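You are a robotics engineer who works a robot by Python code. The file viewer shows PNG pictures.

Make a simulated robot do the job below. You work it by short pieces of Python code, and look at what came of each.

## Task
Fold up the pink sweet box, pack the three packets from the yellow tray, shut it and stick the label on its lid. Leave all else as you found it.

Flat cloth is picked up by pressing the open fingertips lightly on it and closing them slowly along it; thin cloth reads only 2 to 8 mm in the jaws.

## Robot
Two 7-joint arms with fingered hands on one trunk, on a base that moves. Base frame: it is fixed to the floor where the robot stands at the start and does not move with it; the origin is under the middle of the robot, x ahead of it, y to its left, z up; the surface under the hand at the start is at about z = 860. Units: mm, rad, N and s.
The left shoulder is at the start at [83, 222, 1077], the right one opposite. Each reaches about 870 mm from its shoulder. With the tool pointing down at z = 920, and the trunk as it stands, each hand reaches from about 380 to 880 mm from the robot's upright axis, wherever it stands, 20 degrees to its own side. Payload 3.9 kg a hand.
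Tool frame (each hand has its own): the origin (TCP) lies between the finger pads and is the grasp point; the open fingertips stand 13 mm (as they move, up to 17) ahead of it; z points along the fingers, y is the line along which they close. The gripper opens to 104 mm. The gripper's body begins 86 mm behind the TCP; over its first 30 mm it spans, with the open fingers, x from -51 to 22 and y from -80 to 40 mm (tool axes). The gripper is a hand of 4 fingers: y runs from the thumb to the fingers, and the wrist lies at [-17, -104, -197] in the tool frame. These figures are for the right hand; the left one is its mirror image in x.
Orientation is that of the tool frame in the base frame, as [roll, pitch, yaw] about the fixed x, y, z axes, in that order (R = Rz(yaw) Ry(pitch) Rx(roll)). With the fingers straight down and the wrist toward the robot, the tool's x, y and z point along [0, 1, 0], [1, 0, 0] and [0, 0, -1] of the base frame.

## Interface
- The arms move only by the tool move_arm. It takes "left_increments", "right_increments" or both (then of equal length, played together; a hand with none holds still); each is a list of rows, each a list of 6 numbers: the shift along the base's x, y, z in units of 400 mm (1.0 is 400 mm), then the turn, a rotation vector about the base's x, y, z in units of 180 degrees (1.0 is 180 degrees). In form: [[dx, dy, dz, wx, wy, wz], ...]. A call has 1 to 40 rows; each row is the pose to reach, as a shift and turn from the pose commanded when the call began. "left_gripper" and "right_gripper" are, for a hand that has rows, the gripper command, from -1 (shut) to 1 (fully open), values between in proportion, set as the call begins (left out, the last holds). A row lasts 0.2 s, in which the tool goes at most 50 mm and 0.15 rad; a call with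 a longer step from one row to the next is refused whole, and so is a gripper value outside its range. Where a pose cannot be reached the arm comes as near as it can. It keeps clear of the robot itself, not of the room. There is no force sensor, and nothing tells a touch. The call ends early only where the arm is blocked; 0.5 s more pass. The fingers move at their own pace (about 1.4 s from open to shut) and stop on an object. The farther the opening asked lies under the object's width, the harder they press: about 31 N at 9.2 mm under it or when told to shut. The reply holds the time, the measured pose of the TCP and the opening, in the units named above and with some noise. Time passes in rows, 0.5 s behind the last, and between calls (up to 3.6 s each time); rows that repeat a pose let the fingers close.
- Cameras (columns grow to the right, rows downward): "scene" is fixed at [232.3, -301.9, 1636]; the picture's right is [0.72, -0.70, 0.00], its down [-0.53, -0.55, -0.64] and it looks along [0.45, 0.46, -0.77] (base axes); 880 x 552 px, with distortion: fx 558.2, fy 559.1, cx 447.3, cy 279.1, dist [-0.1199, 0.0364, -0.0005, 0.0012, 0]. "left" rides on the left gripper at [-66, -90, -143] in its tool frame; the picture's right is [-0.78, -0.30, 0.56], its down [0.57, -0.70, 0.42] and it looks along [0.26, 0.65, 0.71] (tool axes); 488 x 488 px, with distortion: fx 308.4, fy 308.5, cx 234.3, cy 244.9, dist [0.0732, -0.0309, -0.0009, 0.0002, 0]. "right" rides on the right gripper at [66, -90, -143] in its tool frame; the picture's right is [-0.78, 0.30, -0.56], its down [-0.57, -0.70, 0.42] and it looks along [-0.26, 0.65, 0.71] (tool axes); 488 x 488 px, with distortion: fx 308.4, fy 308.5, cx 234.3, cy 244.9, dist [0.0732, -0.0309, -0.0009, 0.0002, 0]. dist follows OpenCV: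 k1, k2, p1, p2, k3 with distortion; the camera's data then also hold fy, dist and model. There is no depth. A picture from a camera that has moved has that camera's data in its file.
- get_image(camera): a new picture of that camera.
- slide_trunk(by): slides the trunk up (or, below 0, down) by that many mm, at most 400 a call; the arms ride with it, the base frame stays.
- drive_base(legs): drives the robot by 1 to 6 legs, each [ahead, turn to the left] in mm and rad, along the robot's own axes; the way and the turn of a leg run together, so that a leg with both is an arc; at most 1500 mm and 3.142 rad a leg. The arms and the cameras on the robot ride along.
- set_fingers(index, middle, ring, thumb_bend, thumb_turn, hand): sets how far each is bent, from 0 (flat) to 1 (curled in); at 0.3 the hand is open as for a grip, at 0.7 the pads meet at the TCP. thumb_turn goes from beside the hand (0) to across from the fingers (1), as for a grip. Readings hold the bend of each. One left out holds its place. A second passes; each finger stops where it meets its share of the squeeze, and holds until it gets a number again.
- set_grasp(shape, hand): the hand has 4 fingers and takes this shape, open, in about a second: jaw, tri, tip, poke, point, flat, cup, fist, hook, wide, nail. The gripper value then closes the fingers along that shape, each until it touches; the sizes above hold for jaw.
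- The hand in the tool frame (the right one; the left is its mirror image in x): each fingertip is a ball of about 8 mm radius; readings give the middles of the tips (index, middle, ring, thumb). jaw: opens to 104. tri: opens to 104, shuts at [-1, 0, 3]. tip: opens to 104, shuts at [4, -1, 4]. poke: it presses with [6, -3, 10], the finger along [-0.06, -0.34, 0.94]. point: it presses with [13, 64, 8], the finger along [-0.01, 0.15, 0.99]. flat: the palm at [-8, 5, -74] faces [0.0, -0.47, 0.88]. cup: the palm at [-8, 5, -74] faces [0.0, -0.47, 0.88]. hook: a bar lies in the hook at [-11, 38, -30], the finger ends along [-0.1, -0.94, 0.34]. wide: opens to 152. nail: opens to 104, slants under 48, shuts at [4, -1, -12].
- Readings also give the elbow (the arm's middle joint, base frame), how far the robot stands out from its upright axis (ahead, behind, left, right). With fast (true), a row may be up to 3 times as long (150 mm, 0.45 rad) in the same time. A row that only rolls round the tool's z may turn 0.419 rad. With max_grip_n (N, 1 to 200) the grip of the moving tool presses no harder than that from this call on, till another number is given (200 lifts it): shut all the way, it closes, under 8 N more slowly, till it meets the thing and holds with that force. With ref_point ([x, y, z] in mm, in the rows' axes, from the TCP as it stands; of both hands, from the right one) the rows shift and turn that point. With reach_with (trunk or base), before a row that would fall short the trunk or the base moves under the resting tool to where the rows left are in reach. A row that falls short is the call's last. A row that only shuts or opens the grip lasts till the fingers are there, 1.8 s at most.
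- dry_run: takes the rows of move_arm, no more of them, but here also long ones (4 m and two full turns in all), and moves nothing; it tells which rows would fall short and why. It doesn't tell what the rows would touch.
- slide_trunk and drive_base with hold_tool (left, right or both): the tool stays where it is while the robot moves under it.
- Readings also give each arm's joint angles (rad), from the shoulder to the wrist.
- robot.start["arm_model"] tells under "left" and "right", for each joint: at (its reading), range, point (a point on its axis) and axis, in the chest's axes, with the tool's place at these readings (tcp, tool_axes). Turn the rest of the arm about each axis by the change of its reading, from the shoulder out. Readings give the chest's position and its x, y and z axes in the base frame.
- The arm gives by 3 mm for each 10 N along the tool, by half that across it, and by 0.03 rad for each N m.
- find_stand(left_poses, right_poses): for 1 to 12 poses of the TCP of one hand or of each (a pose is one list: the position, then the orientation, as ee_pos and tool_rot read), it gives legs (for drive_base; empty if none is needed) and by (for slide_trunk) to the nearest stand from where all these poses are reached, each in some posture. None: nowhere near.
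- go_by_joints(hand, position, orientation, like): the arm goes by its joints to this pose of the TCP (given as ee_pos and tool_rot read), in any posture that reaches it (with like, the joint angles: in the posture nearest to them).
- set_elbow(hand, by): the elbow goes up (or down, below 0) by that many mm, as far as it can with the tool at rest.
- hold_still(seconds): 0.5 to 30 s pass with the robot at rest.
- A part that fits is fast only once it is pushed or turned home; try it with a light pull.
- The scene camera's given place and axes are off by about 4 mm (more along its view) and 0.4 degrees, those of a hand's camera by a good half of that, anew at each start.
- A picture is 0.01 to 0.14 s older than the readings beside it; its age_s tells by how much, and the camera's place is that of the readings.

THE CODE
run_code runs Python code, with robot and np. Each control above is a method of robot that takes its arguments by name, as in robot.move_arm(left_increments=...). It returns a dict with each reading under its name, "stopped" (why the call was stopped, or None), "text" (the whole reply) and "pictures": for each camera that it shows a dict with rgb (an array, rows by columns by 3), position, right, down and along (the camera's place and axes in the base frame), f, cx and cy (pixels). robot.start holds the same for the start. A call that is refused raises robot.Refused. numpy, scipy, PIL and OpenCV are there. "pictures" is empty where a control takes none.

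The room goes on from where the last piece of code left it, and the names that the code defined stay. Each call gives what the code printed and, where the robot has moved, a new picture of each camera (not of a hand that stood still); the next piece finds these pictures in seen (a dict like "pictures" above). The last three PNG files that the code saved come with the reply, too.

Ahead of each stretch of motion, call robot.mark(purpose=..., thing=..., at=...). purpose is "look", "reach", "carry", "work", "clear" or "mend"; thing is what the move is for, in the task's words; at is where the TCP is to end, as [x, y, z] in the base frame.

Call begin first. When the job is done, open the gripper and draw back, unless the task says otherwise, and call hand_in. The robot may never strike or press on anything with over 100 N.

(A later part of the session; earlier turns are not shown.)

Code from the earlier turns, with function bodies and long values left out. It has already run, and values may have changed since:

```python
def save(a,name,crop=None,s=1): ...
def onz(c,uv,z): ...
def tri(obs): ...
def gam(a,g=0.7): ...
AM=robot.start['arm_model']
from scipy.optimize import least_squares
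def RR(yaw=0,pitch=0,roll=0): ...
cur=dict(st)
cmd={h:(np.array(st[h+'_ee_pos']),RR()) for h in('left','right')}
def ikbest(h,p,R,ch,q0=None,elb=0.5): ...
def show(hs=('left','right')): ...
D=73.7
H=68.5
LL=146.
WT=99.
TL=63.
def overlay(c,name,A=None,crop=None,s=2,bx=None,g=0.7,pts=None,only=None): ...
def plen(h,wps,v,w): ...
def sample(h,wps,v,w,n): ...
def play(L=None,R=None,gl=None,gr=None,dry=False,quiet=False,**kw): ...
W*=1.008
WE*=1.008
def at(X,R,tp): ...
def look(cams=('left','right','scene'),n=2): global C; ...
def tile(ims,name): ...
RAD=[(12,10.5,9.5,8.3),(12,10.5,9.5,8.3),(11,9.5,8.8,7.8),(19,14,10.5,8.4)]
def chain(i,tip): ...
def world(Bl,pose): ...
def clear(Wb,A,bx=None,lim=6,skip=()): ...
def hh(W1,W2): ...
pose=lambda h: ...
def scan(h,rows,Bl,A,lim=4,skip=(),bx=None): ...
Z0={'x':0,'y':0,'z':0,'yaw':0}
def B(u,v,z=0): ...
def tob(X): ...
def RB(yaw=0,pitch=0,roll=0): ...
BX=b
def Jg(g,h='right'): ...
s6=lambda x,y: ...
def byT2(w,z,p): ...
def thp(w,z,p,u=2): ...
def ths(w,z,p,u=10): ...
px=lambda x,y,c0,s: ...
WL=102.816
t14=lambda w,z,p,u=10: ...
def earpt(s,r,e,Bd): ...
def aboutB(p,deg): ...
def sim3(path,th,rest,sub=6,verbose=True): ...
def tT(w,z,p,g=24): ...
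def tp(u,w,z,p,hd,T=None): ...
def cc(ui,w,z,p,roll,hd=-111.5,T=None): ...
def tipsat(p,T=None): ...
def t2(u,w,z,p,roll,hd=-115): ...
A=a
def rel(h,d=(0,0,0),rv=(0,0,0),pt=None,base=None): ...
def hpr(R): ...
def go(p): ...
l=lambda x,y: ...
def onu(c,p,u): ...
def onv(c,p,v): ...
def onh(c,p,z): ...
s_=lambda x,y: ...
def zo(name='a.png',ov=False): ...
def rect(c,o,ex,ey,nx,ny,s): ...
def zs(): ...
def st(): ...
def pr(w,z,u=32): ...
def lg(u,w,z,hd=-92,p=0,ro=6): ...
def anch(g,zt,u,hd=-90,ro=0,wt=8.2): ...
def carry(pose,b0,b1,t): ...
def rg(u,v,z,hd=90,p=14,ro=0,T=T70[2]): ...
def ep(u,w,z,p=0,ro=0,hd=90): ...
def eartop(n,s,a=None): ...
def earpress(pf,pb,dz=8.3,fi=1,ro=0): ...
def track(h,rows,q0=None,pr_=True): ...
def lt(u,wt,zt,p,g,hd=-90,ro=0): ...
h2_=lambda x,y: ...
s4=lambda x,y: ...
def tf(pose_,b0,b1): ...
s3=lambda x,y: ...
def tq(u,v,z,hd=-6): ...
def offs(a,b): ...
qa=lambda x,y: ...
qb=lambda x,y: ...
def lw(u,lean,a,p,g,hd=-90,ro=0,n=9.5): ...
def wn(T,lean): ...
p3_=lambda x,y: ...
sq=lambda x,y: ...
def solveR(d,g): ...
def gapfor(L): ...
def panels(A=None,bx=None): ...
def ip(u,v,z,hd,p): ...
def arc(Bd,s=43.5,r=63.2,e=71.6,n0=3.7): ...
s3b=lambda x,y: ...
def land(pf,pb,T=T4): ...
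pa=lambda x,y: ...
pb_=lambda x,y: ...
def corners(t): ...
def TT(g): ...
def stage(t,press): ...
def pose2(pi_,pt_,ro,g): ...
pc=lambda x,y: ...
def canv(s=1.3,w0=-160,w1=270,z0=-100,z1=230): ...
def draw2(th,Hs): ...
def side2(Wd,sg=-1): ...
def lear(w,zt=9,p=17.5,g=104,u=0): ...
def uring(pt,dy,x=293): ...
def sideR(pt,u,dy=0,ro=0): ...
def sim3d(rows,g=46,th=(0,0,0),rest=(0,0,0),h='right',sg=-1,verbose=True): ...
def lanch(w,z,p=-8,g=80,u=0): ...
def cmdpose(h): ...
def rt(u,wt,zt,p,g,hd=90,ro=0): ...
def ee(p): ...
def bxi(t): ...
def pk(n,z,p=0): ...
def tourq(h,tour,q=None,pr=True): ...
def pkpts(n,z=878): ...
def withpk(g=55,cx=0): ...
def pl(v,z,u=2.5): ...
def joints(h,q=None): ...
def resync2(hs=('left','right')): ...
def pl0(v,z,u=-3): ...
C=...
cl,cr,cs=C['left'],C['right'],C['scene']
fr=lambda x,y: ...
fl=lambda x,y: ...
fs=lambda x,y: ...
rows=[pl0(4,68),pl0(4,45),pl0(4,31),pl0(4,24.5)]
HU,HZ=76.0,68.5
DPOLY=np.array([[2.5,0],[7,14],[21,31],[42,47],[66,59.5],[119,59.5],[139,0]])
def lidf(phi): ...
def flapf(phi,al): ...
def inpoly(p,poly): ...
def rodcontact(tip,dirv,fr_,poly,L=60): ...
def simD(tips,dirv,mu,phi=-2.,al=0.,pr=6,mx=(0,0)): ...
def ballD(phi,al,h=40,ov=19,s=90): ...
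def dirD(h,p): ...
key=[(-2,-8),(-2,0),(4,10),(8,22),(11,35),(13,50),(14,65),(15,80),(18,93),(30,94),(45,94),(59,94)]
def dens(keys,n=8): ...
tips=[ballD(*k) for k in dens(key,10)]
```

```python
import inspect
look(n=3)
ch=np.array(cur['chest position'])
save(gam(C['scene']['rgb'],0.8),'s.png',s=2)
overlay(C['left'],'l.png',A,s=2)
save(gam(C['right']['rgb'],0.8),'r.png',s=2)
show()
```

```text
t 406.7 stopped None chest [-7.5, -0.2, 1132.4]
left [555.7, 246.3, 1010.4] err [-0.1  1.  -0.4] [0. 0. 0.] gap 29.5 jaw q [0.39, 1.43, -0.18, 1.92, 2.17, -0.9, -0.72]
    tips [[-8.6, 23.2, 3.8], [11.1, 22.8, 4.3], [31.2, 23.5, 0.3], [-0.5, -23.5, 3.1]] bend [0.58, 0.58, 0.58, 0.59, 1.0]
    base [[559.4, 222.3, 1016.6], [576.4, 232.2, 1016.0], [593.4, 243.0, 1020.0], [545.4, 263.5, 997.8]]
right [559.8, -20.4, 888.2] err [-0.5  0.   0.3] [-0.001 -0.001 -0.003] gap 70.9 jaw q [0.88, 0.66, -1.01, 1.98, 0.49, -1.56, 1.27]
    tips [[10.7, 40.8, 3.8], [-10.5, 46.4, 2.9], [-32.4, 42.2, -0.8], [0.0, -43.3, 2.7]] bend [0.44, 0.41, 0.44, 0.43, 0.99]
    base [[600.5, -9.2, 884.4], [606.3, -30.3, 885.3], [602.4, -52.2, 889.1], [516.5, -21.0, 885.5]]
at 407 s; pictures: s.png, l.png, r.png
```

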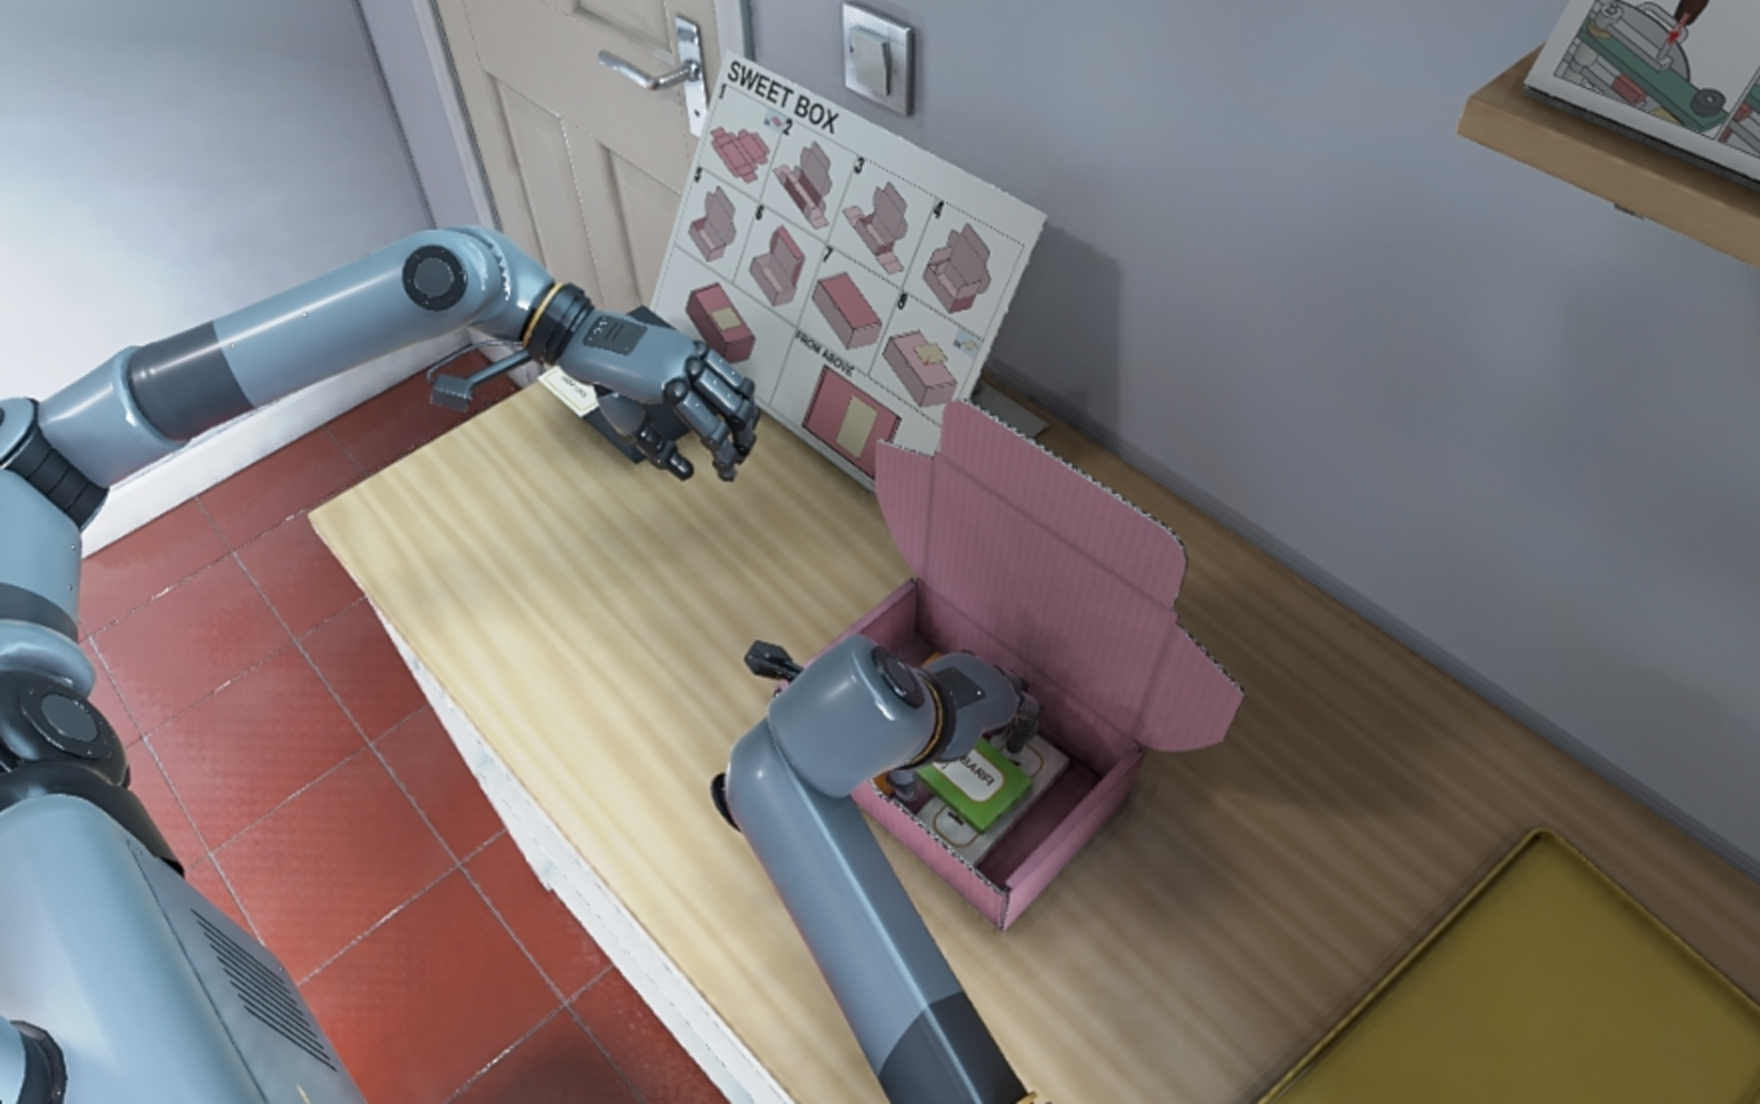

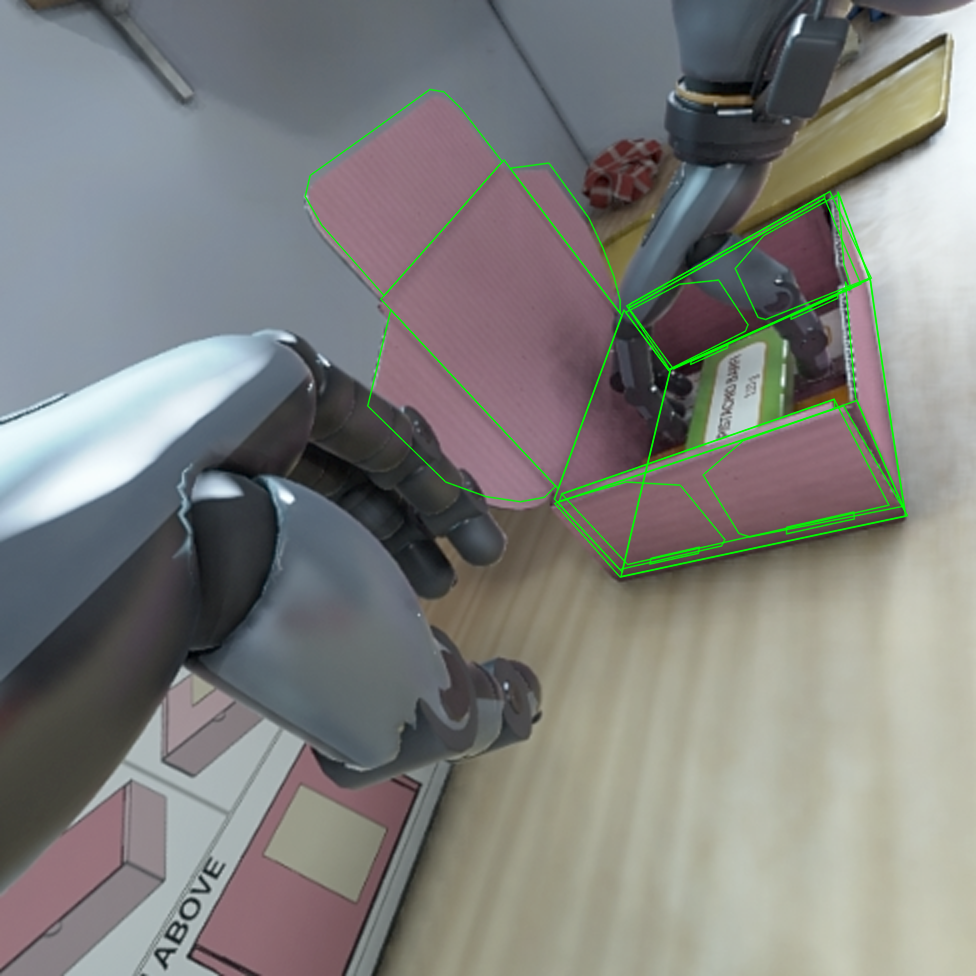

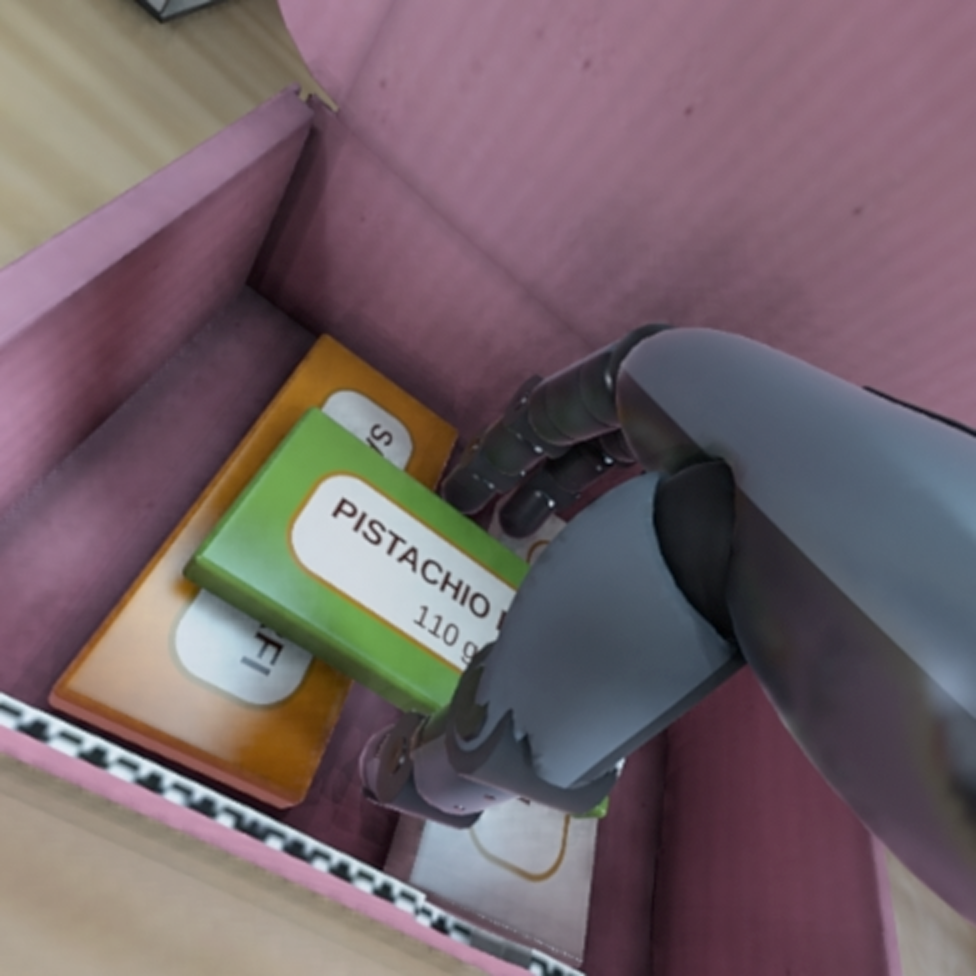

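```python
print(Z0,D,W,WE,H,WL,LL,WT,TL,HU,HZ)
c=C['right']; print(tob(c['position']))
pts=[B(u,v,z) for u in(-60,-65,-70) for v in(-68,-50,-30,-11) for z in (13,)]
overlay(c,'r.png',None,crop=(170,380,330,488),s=8,pts=np.array(pts),g=0.6)
overlay(c,'r2.png',None,crop=(170,380,330,488),s=8,g=0.6)
overlay(C['scene'],'s.png',A,crop=(420,360,540,470),s=8,only=['F','R1','R3','base'])
```

```text
{'x': 0, 'y': 0, 'z': 0, 'yaw': 0} 73.7 115.416 111.5856 68.5 102.816 146.0 99.0 63.0 76.0 68.5
[[-95.   69.  168.6]]
at 407 s; pictures: r.png, r2.png, s.png
```

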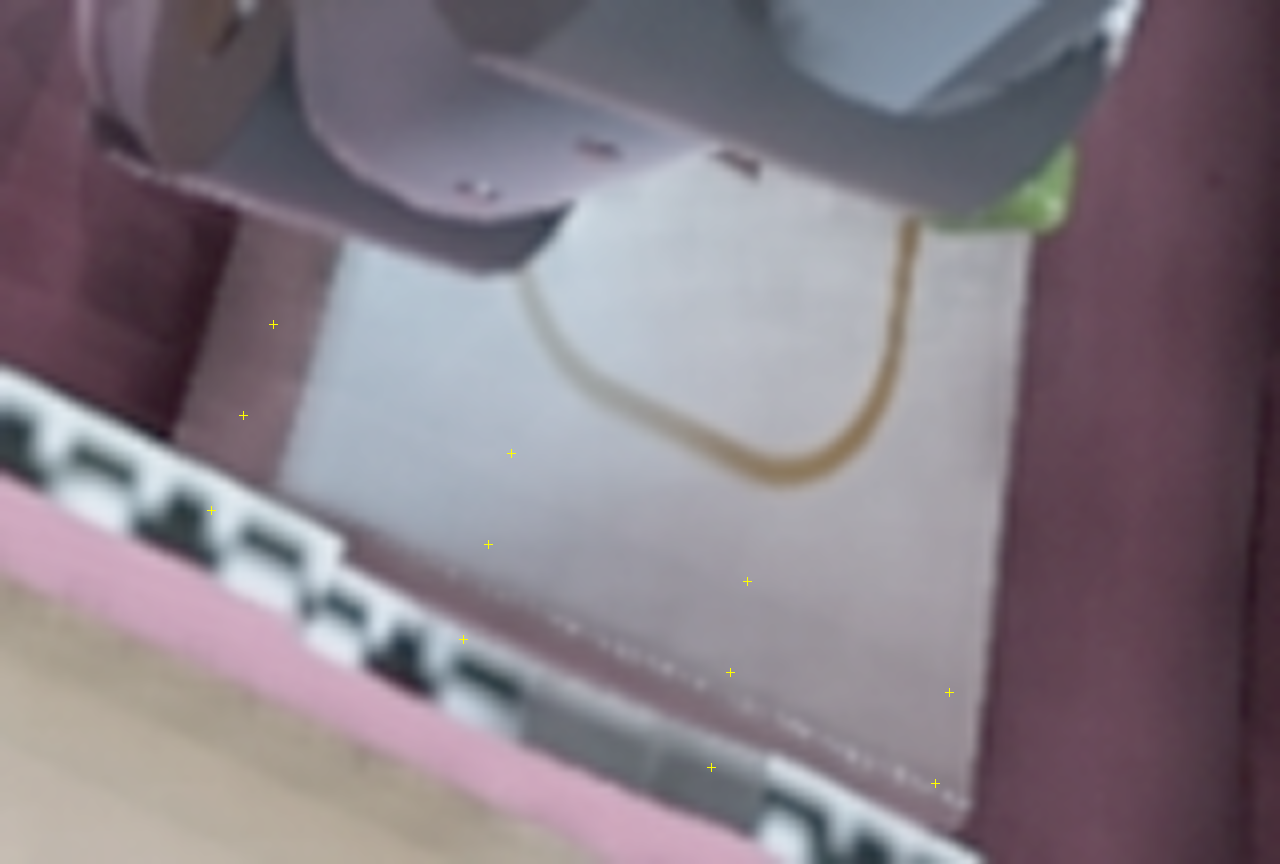

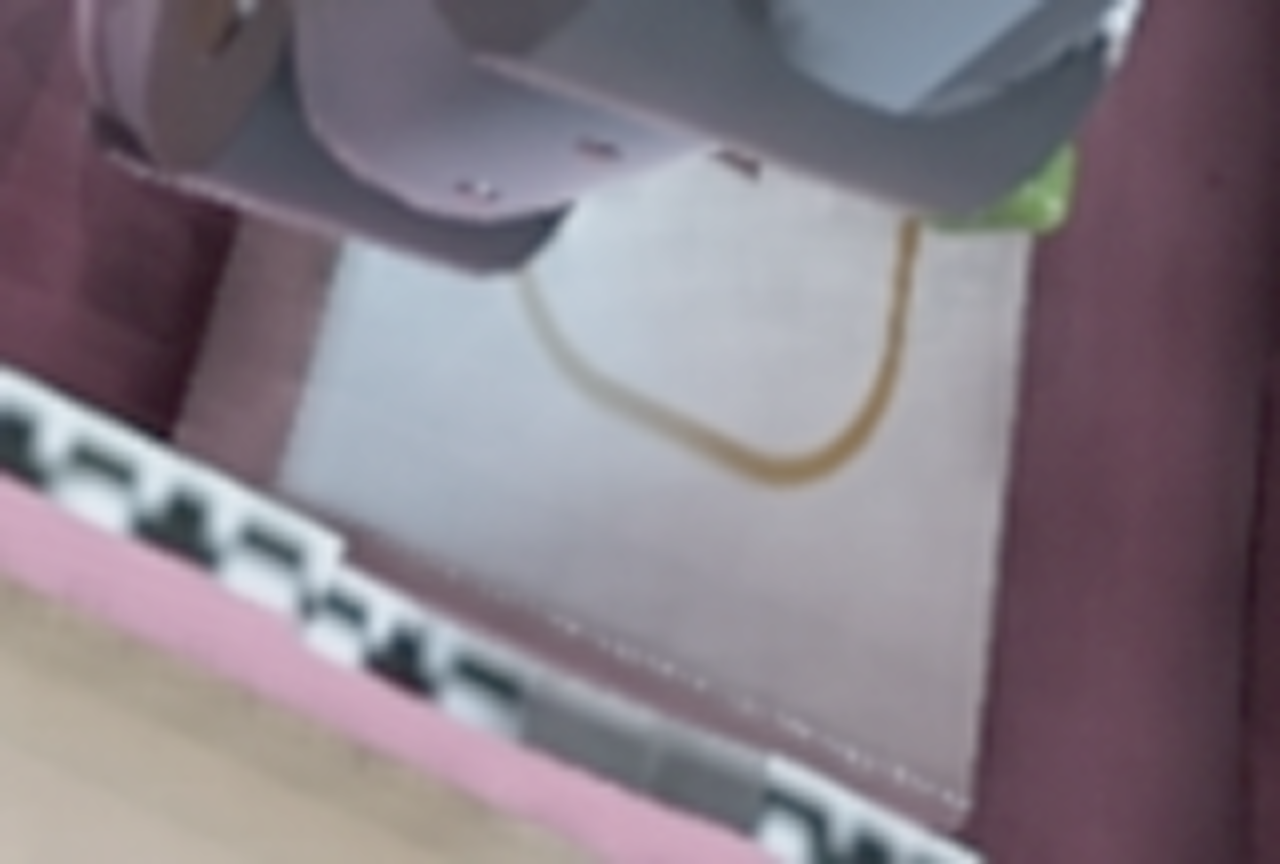

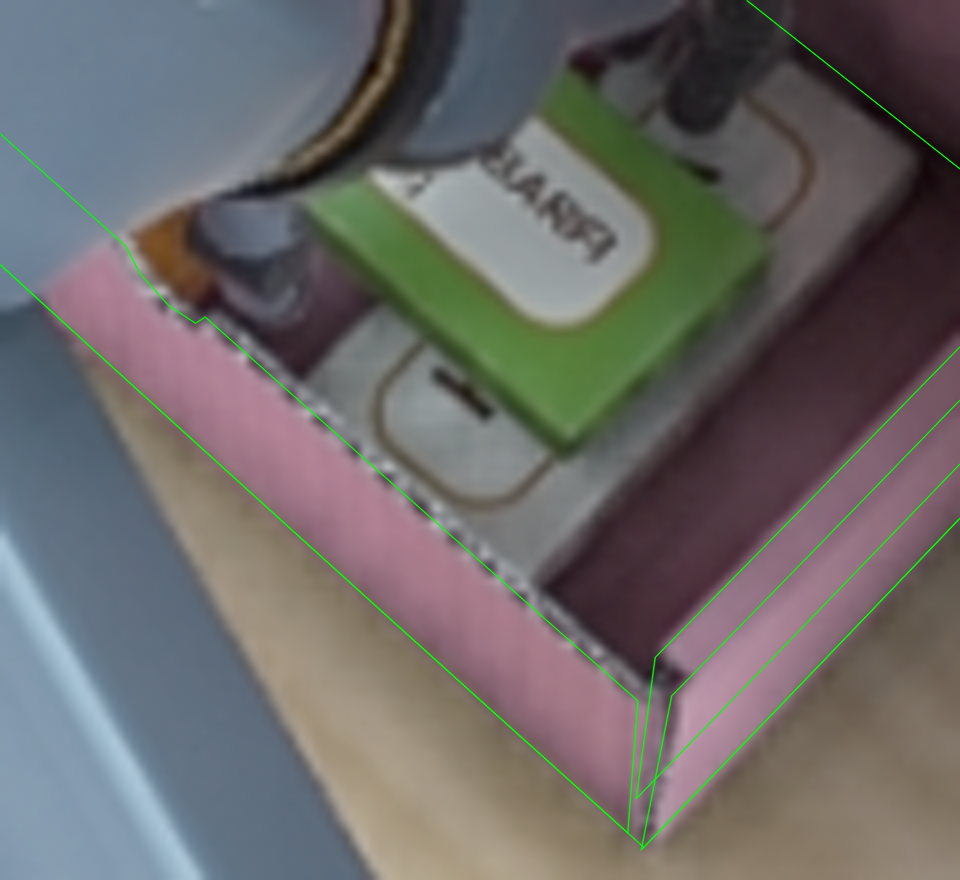

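```python
c=C['right'];zz=lambda z:BX['z']+z
for nm,p,z in (('rim in',(100,420),67.5),('rim in',(600,690),67.5),('rim in',(960,850),67.5),('rim out',(100,520),67.5),('rim out',(640,800),67.5),('pk',(340,525),13),('pk',(700,690),13),('pk',(965,805),13)):
    print(nm,tob(onz(c,px(*p,(170,380),8),zz(z))))
overlay(C['right'],'r.png',A,s=2,only=['F','B','L2','L3','lid','DL','base'])
overlay(C['scene'],'s.png',A,crop=(420,185,640,475),s=4,only=['F','R2','L2','lid','tuck','DL','DR','R1'])
overlay(C['left'],'l.png',A,crop=(140,30,470,300),s=4,only=['F','R2','L2','lid','tuck','DL','DR','L1'])
```

```text
rim in [[-77.8  22.7  67.5]]
rim in [[-78.2  -2.2  67.5]]
rim in [[-77.3 -21.9  67.5]]
rim out [[-80.6  21.3  67.5]]
rim out [[-80.8  -5.2  67.5]]
pk [[-67.7 -19.6  13. ]]
pk [[-66.6 -48.   13. ]]
pk [[-65.3 -70.7  13. ]]
at 407 s; pictures: r.png, s.png, l.png
```

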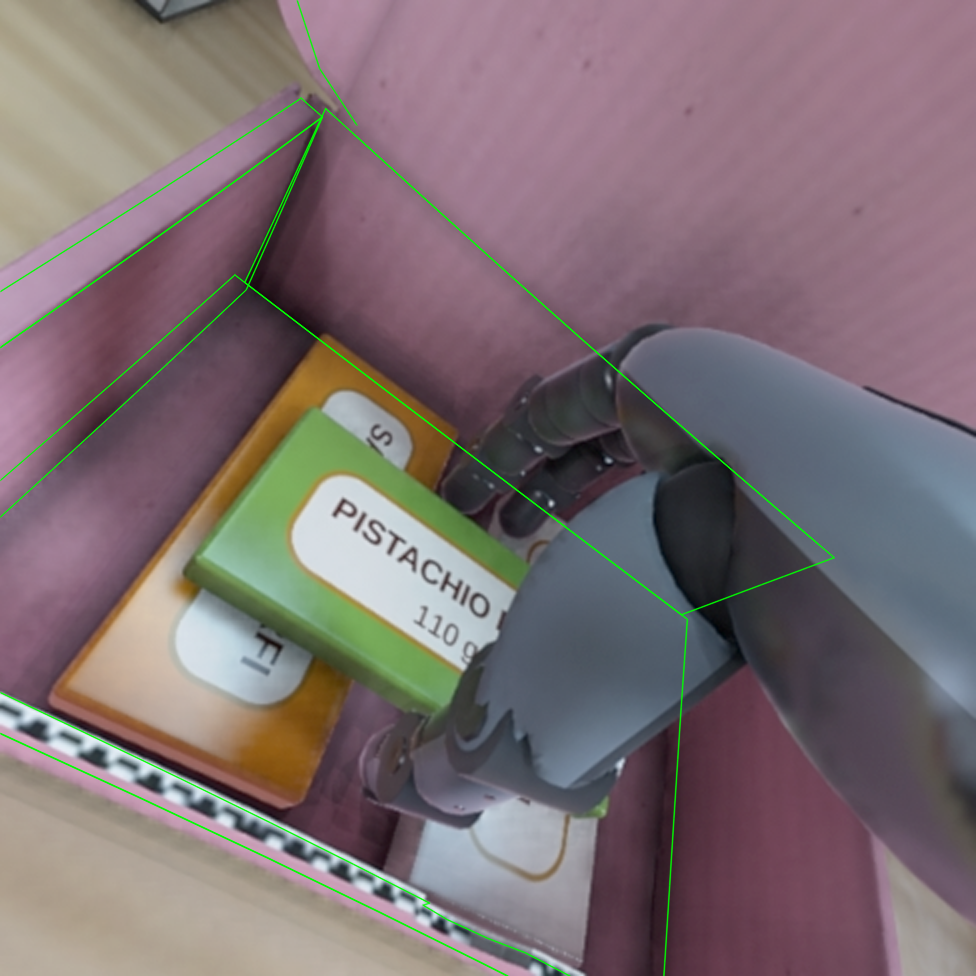

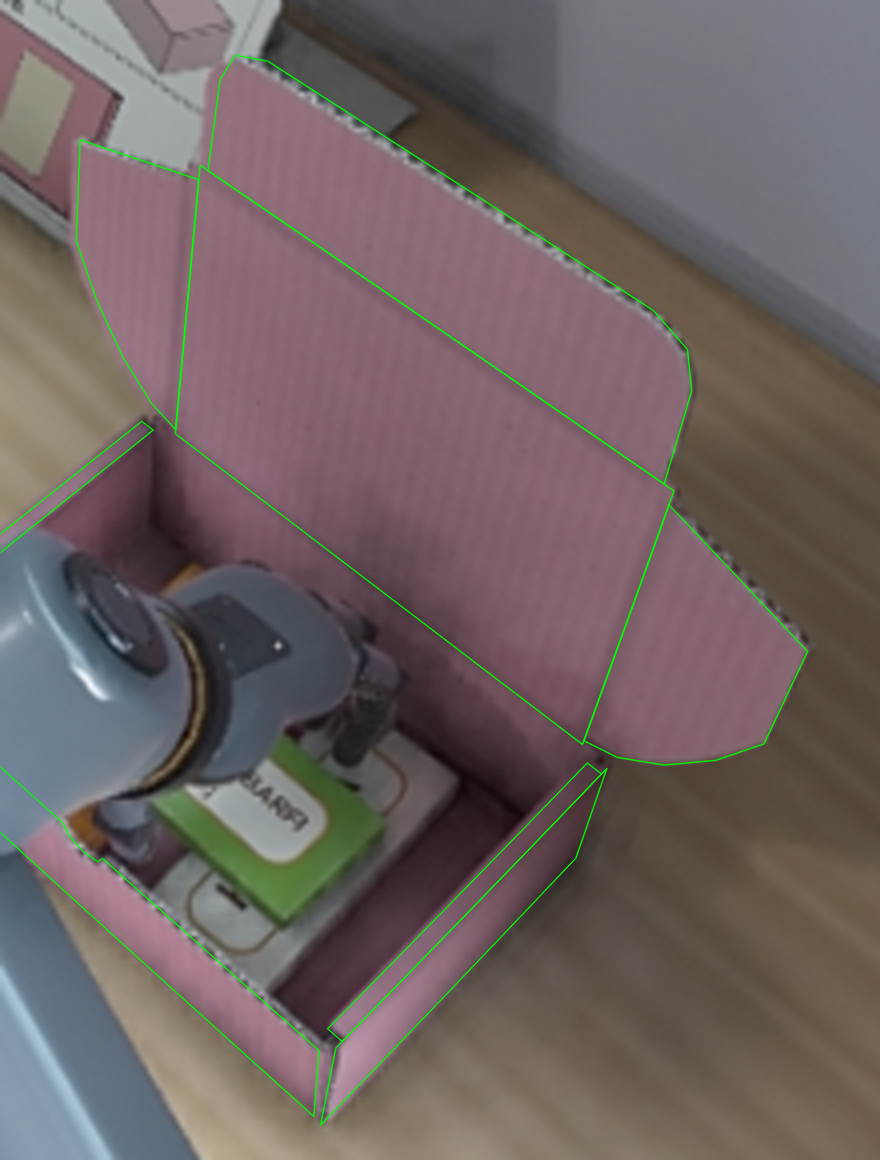

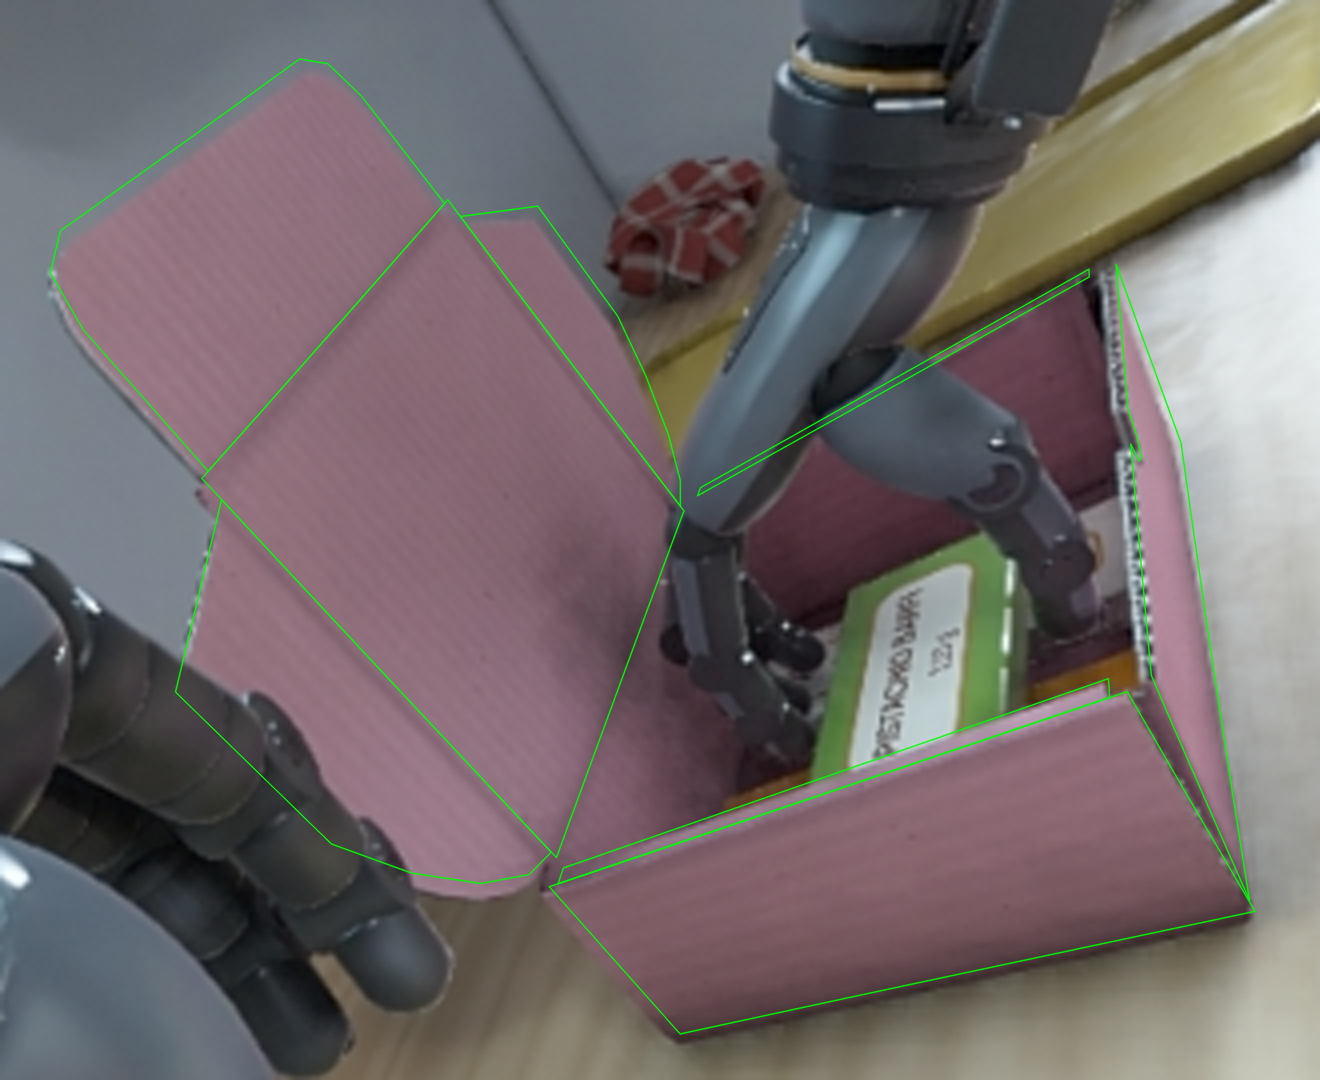

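```python
print({h:np.round(AM[h]['range'],2).tolist() for h in AM})
def flapP(phi,al,s,d,sg):
    O,es,ed,no=flapf(phi,al);X=O+s*es+d*ed;return B(X[0],sg*X[1],X[2])
def pinchD(sg,phi,al,gam_,r,s=105,d=46,back=0,pit=0):
    R=RB(sg*gam_,pit,-sg*r);return at(flapP(phi,al,s,d,sg),R,[sg*1,0,3.5+back])
def AD(phi,al,be=0): return dict(A,lid=phi+90-A['B'],DL=al,DR=al,tuck=be)
for dz in (0,90):
  for sg,h in((1,'left'),(-1,'right')):
    q=np.array(cur[h+'_joint angles'])
    for phi,al,g_,r in((-3,0,15,55),(0,30,30,55),(5,60,50,55),(10,97,68,55),(25,97,68,62),(40,97,68,70)):
        p=pinchD(sg,phi,al,g_,r);q,e1,e2,m=ikbest(h,*p,ch+[0,0,dz],q);print(dz,h,phi,al,q.round(2),round(e1,1),round(e2,1),round(m,2))
```

```text
{'left': [[-1.15, 2.97], [-0.4, 2.57], [-2.57, 2.57], [0.03, 2.51], [-2.86, 2.86], [-2.01, 2.01], [-3.0, 3.0]], 'right': [[-1.15, 2.97], [-0.4, 2.57], [-2.57, 2.57], [0.03, 2.51], [-2.86, 2.86], [-2.01, 2.01], [-3.0, 3.0]]}
0 left -3 0 [ 0.49  0.71 -0.24  2.02  0.8  -1.07  1.35] 0.0 0.0 0.49
0 left 0 30 [ 0.4   0.54 -0.29  2.19  0.34 -1.27  1.61] 0.0 0.0 0.32
0 left 5 60 [ 0.36  0.14 -0.42  2.2  -0.31 -1.52  1.7 ] 0.0 0.0 0.32
0 left 10 97 [ 0.39 -0.06 -0.57  2.02 -0.75 -1.67  1.91] 0.0 0.0 0.34
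0 left 25 97 [ 0.21 -0.   -0.67  2.1  -0.85 -1.52  2.06] 0.0 0.0 0.4
0 left 40 97 [ 0.03  0.05 -0.73  2.11 -1.   -1.31  2.26] 0.0 0.0 0.4
0 right -3 0 [ 0.46  0.76 -0.13  1.97  0.97 -1.07  1.18] 0.0 0.0 0.55
0 right 0 30 [ 0.35  0.64 -0.17  2.18  0.53 -1.2   1.52] 0.0 0.0 0.34
0 right 5 60 [ 0.31  0.21 -0.29  2.24 -0.15 -1.47  1.61] 0.0 0.0 0.27
0 right 10 97 [ 0.33  0.   -0.47  2.12 -0.66 -1.61  1.81] 0.0 0.0 0.39
0 right 25 97 [ 0.14  0.05 -0.55  2.2  -0.75 -1.44  1.96] 0.0 0.0 0.31
0 right 40 97 [-0.06  0.09 -0.6   2.21 -0.89 -1.18  2.15] 0.0 0.0 0.3
90 left -3 0 [ 0.33  0.51 -0.22  1.95  0.68 -0.99  1.15] 0.0 0.0 0.56
90 left 0 30 [ 0.2   0.36 -0.3   2.11  0.19 -1.09  1.45] 0.0 0.0 0.4
90 left 5 60 [ 0.15  0.18 -0.49  2.12 -0.4  -1.25  1.8 ] 0.0 0.0 0.39
90 left 10 97 [ 0.2   0.03 -0.65  1.96 -0.79 -1.48  2.1 ] 0.0 0.0 0.43
90 left 25 97 [ 0.03  0.06 -0.7   1.99 -0.94 -1.31  2.26] 0.0 0.0 0.46
90 left 40 97 [-0.15  0.04 -0.69  1.94 -1.16 -1.06  2.48] 0.0 0.0 0.44
90 right -3 0 [ 0.33  0.72 -0.21  1.91  0.92 -0.88  1.1 ] 0.0 0.0 0.6
90 right 0 30 [ 0.19  0.53 -0.22  2.1   0.4  -1.01  1.41] 0.0 0.0 0.41
90 right 5 60 [ 0.1   0.25 -0.36  2.17 -0.24 -1.19  1.7 ] 0.0 0.0 0.35
90 right 10 97 [ 0.13  0.09 -0.55  2.05 -0.7  -1.4   2.  ] 0.0 0.0 0.46
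90 right 25 97 [-0.05  0.11 -0.59  2.08 -0.84 -1.19  2.15] 0.0 0.0 0.43
90 right 40 97 [-0.24  0.06 -0.57  2.03 -1.06 -0.91  2.37] 0.0 0.0 0.47
at 407 s; pictures: none, as the robot has not moved
```

```python
def pr_(t,*a): print(t,*a)
S_,D_=100,46
keyD=[(-3,0,14,58),(-2,14,22,58),(0,30,31,58),(2,50,43,58),(5,70,54,59),(10,86,62,60),(18,94,65,62),(27,94,65,65),(35,92,65,68),(43,88,65,72)]
for k in keyD:
    pl_=pinchD(1,*k,s=S_,d=D_);pr2=pinchD(-1,*k,s=S_,d=D_);Wl=world(Jg(3,'left'),pl_);Wr=world(Jg(3),pr2)
    print(k,tob(pl_[0])[0],clear(Wl,AD(*k[:2]),lim=12),hh(Wl,Wr))
k=keyD[-1]
for s_ in (100,92):
  for r_ in (72,80,88):
    Wl=world(Jg(3,'left'),pinchD(1,43,88,65,r_,s=s_,d=46))
    print(s_,r_,[(be,clear(Wl,AD(43,88,be),lim=40).get('tuck')) for be in (50,60,70,80,90,100)],{k:v for k,v in clear(Wl,AD(43,88),lim=15).items() if k!='DL'})
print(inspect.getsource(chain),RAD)
```

```text
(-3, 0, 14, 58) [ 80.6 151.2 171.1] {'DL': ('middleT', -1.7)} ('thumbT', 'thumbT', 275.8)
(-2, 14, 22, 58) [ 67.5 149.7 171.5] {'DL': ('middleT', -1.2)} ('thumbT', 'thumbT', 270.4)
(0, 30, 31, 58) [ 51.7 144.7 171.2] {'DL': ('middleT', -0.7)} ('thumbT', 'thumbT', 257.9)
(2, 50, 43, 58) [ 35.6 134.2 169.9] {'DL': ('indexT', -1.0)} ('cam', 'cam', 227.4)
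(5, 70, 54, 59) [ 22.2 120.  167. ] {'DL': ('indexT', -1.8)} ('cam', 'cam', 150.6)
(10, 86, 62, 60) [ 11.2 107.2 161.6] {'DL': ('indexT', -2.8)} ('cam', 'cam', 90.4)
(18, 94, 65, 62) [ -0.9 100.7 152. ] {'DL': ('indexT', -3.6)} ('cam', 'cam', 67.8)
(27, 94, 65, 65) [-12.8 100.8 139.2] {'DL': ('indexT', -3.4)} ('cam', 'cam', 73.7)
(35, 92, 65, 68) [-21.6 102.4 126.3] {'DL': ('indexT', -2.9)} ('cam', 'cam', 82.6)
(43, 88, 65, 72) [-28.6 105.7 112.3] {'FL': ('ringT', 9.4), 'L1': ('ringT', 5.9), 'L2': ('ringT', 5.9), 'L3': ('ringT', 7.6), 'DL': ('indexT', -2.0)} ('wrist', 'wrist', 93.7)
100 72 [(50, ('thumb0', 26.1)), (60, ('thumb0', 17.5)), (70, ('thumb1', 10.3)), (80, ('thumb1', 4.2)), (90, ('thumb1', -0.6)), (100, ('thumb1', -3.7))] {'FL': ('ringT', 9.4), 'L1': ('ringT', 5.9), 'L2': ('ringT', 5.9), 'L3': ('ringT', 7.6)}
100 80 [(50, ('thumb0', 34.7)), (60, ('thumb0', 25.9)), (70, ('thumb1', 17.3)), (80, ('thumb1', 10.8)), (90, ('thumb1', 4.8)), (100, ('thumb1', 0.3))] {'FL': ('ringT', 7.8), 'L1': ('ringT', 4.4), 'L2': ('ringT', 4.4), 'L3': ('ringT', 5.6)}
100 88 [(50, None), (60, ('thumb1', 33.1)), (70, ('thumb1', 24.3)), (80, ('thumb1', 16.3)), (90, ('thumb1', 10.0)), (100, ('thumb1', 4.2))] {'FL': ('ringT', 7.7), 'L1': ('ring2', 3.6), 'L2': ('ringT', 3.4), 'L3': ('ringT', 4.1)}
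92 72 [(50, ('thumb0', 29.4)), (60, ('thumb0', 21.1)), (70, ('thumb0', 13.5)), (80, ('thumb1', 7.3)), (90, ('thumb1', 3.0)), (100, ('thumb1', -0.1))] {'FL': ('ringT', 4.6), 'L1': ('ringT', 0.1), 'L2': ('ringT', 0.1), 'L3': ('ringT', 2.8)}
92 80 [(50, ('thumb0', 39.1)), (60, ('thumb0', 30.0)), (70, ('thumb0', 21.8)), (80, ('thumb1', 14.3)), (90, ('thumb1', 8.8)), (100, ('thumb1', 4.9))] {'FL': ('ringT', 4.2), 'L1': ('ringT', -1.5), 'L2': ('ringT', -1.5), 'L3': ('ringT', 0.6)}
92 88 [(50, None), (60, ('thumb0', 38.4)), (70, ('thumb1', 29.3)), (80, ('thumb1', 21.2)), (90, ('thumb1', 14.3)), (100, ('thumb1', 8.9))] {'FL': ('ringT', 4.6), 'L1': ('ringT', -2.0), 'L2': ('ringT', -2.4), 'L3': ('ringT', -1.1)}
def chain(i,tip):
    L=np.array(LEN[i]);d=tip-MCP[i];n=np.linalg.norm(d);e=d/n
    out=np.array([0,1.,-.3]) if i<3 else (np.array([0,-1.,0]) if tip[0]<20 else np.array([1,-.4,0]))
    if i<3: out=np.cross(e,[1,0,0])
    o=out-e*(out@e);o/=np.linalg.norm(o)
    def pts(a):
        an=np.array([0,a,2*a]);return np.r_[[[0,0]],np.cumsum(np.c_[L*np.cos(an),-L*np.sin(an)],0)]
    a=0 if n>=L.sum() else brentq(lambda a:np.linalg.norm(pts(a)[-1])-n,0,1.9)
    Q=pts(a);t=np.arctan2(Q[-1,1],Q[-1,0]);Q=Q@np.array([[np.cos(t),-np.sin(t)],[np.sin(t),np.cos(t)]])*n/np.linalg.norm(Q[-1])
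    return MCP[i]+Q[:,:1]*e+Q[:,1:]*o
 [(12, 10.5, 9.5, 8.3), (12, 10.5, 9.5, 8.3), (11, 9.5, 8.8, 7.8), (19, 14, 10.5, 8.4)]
at 407 s; pictures: none, as the robot has not moved
```

```python
S_,D_=102,46
resync2()
print(tob(cmd['right'][0]),hpr(cmd['right'][1]),tob(cmd['left'][0]),hpr(cmd['left'][1]))
preR=pinchD(-1,-3,0,14,58,s=S_,d=D_,back=38);preL=pinchD(1,-3,0,14,58,s=S_,d=D_,back=38)
print(tob(preR[0]),tob(preL[0]))
p0=tob(cmd['right'][0])[0]
wR=[(B(p0[0],p0[1],65),cmd['right'][1]),(B(p0[0]-3,-5,105),RB(0,0,2)),(B(-5,-50,138),RB(-2,0,12)),(B(0,-130,165),RB(-6,0,32)),(B(18,-190,184),RB(-10,0,48)),(B(48,-200,192),RB(-13,0,56)),preR]
wL=[(B(30,240,180),RB(-20,10,-32)),preL]
n=int(np.ceil(max(plen('right',wR,36,.13)[2][-1],plen('left',wL,36,.13)[2][-1])));print(n)
rR=sample('right',wR,36,.13,n);rL=sample('left',wL,36,.13,n)
A=AD(-3,0)
scan('right',rR,Jg(70),A,lim=12);scan('left',rL,Jg(40,'left'),A,lim=12)
print([hh(world(Jg(40,'left'),a),world(Jg(70),b))[2] for a,b in zip(rL,rR)])
play(rL,rR,dry=True)
track('right',rR[::2]);track('left',rL[::2])
```

```text
[[-3.7  3.7 25.2]] (np.float64(-0.17516137995313932), np.float64(0.03395654940842933), np.float64(-0.057295779513088736)) [[ -4.2 269.8 148.4]] (np.float64(-61.42434967943816), np.float64(24.671141740033846), np.float64(0.05729577951307601))
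[[  73.  -182.5  193.2]] [[ 73.  182.5 193.2]]
12
[169.6, 186.5, 217.5, 249.6, 272.9, 296.9, 320.7, 338.0, 355.2, 368.5, 358.7, 325.7]
every row is in reach
0 [ 0.93  0.66 -0.96  2.01  0.55 -1.62  1.26] 0.0 0.0
1 [ 0.92  0.73 -0.8   2.09  0.67 -1.65  1.23] 0.0 0.0
2 [ 0.74  0.84 -0.53  2.18  0.8  -1.54  1.2 ] 0.0 0.0
3 [ 0.52  0.87 -0.24  2.2   0.93 -1.42  1.13] 0.0 0.0
4 [ 0.38  0.82 -0.01  2.15  1.06 -1.31  1.06] 0.0 0.0
5 [ 0.37  0.74  0.09  2.02  1.12 -1.19  1.03] 0.0 0.0
0 [ 0.43  1.45 -0.22  1.93  2.14 -0.85 -0.56] 0.0 0.0
1 [ 0.51  1.48 -0.32  1.96  2.05 -0.78 -0.21] 0.0 0.0
2 [ 0.6   1.5  -0.42  1.97  1.92 -0.75  0.16] 0.0 0.0
3 [ 0.69  1.49 -0.5   1.98  1.79 -0.76  0.53] 0.0 0.0
4 [ 0.68  1.46 -0.54  2.02  1.6  -0.63  0.9 ] 0.0 0.0
5 [ 0.62  1.36 -0.53  2.06  1.27 -0.6   1.36] 0.0 0.0
at 407 s; pictures: scene
```

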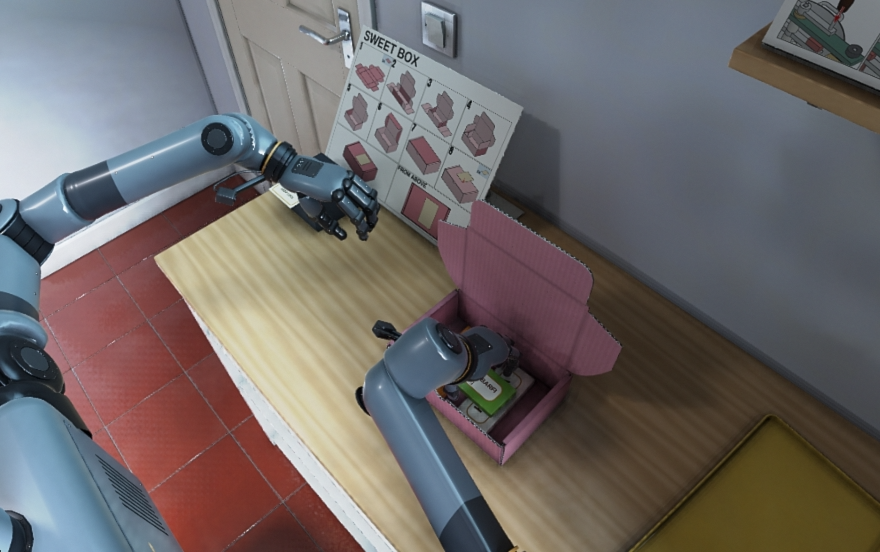

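```python
L5=C['left']['raw'];S5=C['scene']['raw'];R5=C['right']['raw']
rR=sample('right',wR,36,.13,14);rL=sample('left',wL,36,.13,14)
robot.mark(purpose='reach',thing='dust flaps of the pink sweet box',at=[float(x) for x in preR[0]])
play(rL,rR,gl=40)
look();print(cur['left_elbow'] if 'left_elbow' in cur else [k for k in cur])
tile([overlay(C[k],None,A,s=2,only=['lid','DL','DR','tuck','L2','R2']) for k in('left','right')],'a.png')
overlay(C['scene'],'s.png',A,crop=(330,130,750,500),s=3,only=['F','R2','L2','lid','tuck','DL','DR','R1'])
```

```text
t 410.6 stopped None chest [-8.8, 0.6, 1135.3]
left [632.6, 159.2, 1055.6] err [-1.7 -0.   0. ] [ 0.     0.001 -0.001] gap 37.6 jaw q [0.66, 1.36, -0.63, 2.07, 1.08, -0.53, 1.65]
    tips [[-8.5, 27.4, 3.9], [11.2, 28.0, 4.5], [31.8, 28.1, 0.3], [0.6, -27.8, 2.7]] bend [0.55, 0.54, 0.54, 0.57, 1.0]
    base [[661.1, 158.7, 1060.7], [659.1, 168.4, 1043.7], [655.5, 182.5, 1028.5], [606.2, 150.2, 1053.7]]
right [642.0, -203.4, 1057.2] err [1.7 2.2 1.6] [ 0.001 -0.     0.005] gap 69.0 jaw q [0.44, 0.76, -0.02, 1.94, 1.1, -1.08, 1.09]
    tips [[10.7, 40.8, 3.8], [-11.1, 41.3, 4.3], [-32.4, 42.2, -0.8], [0.0, -43.3, 2.7]] bend [0.44, 0.44, 0.44, 0.43, 0.99]
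    base [[683.8, -203.8, 1064.3], [681.8, -214.7, 1045.5], [679.2, -230.1, 1030.1], [600.3, -191.6, 1055.8]]
[187.6, 484.9, 1107.8]
at 411 s; pictures: scene, right, left, a.png, s.png
```

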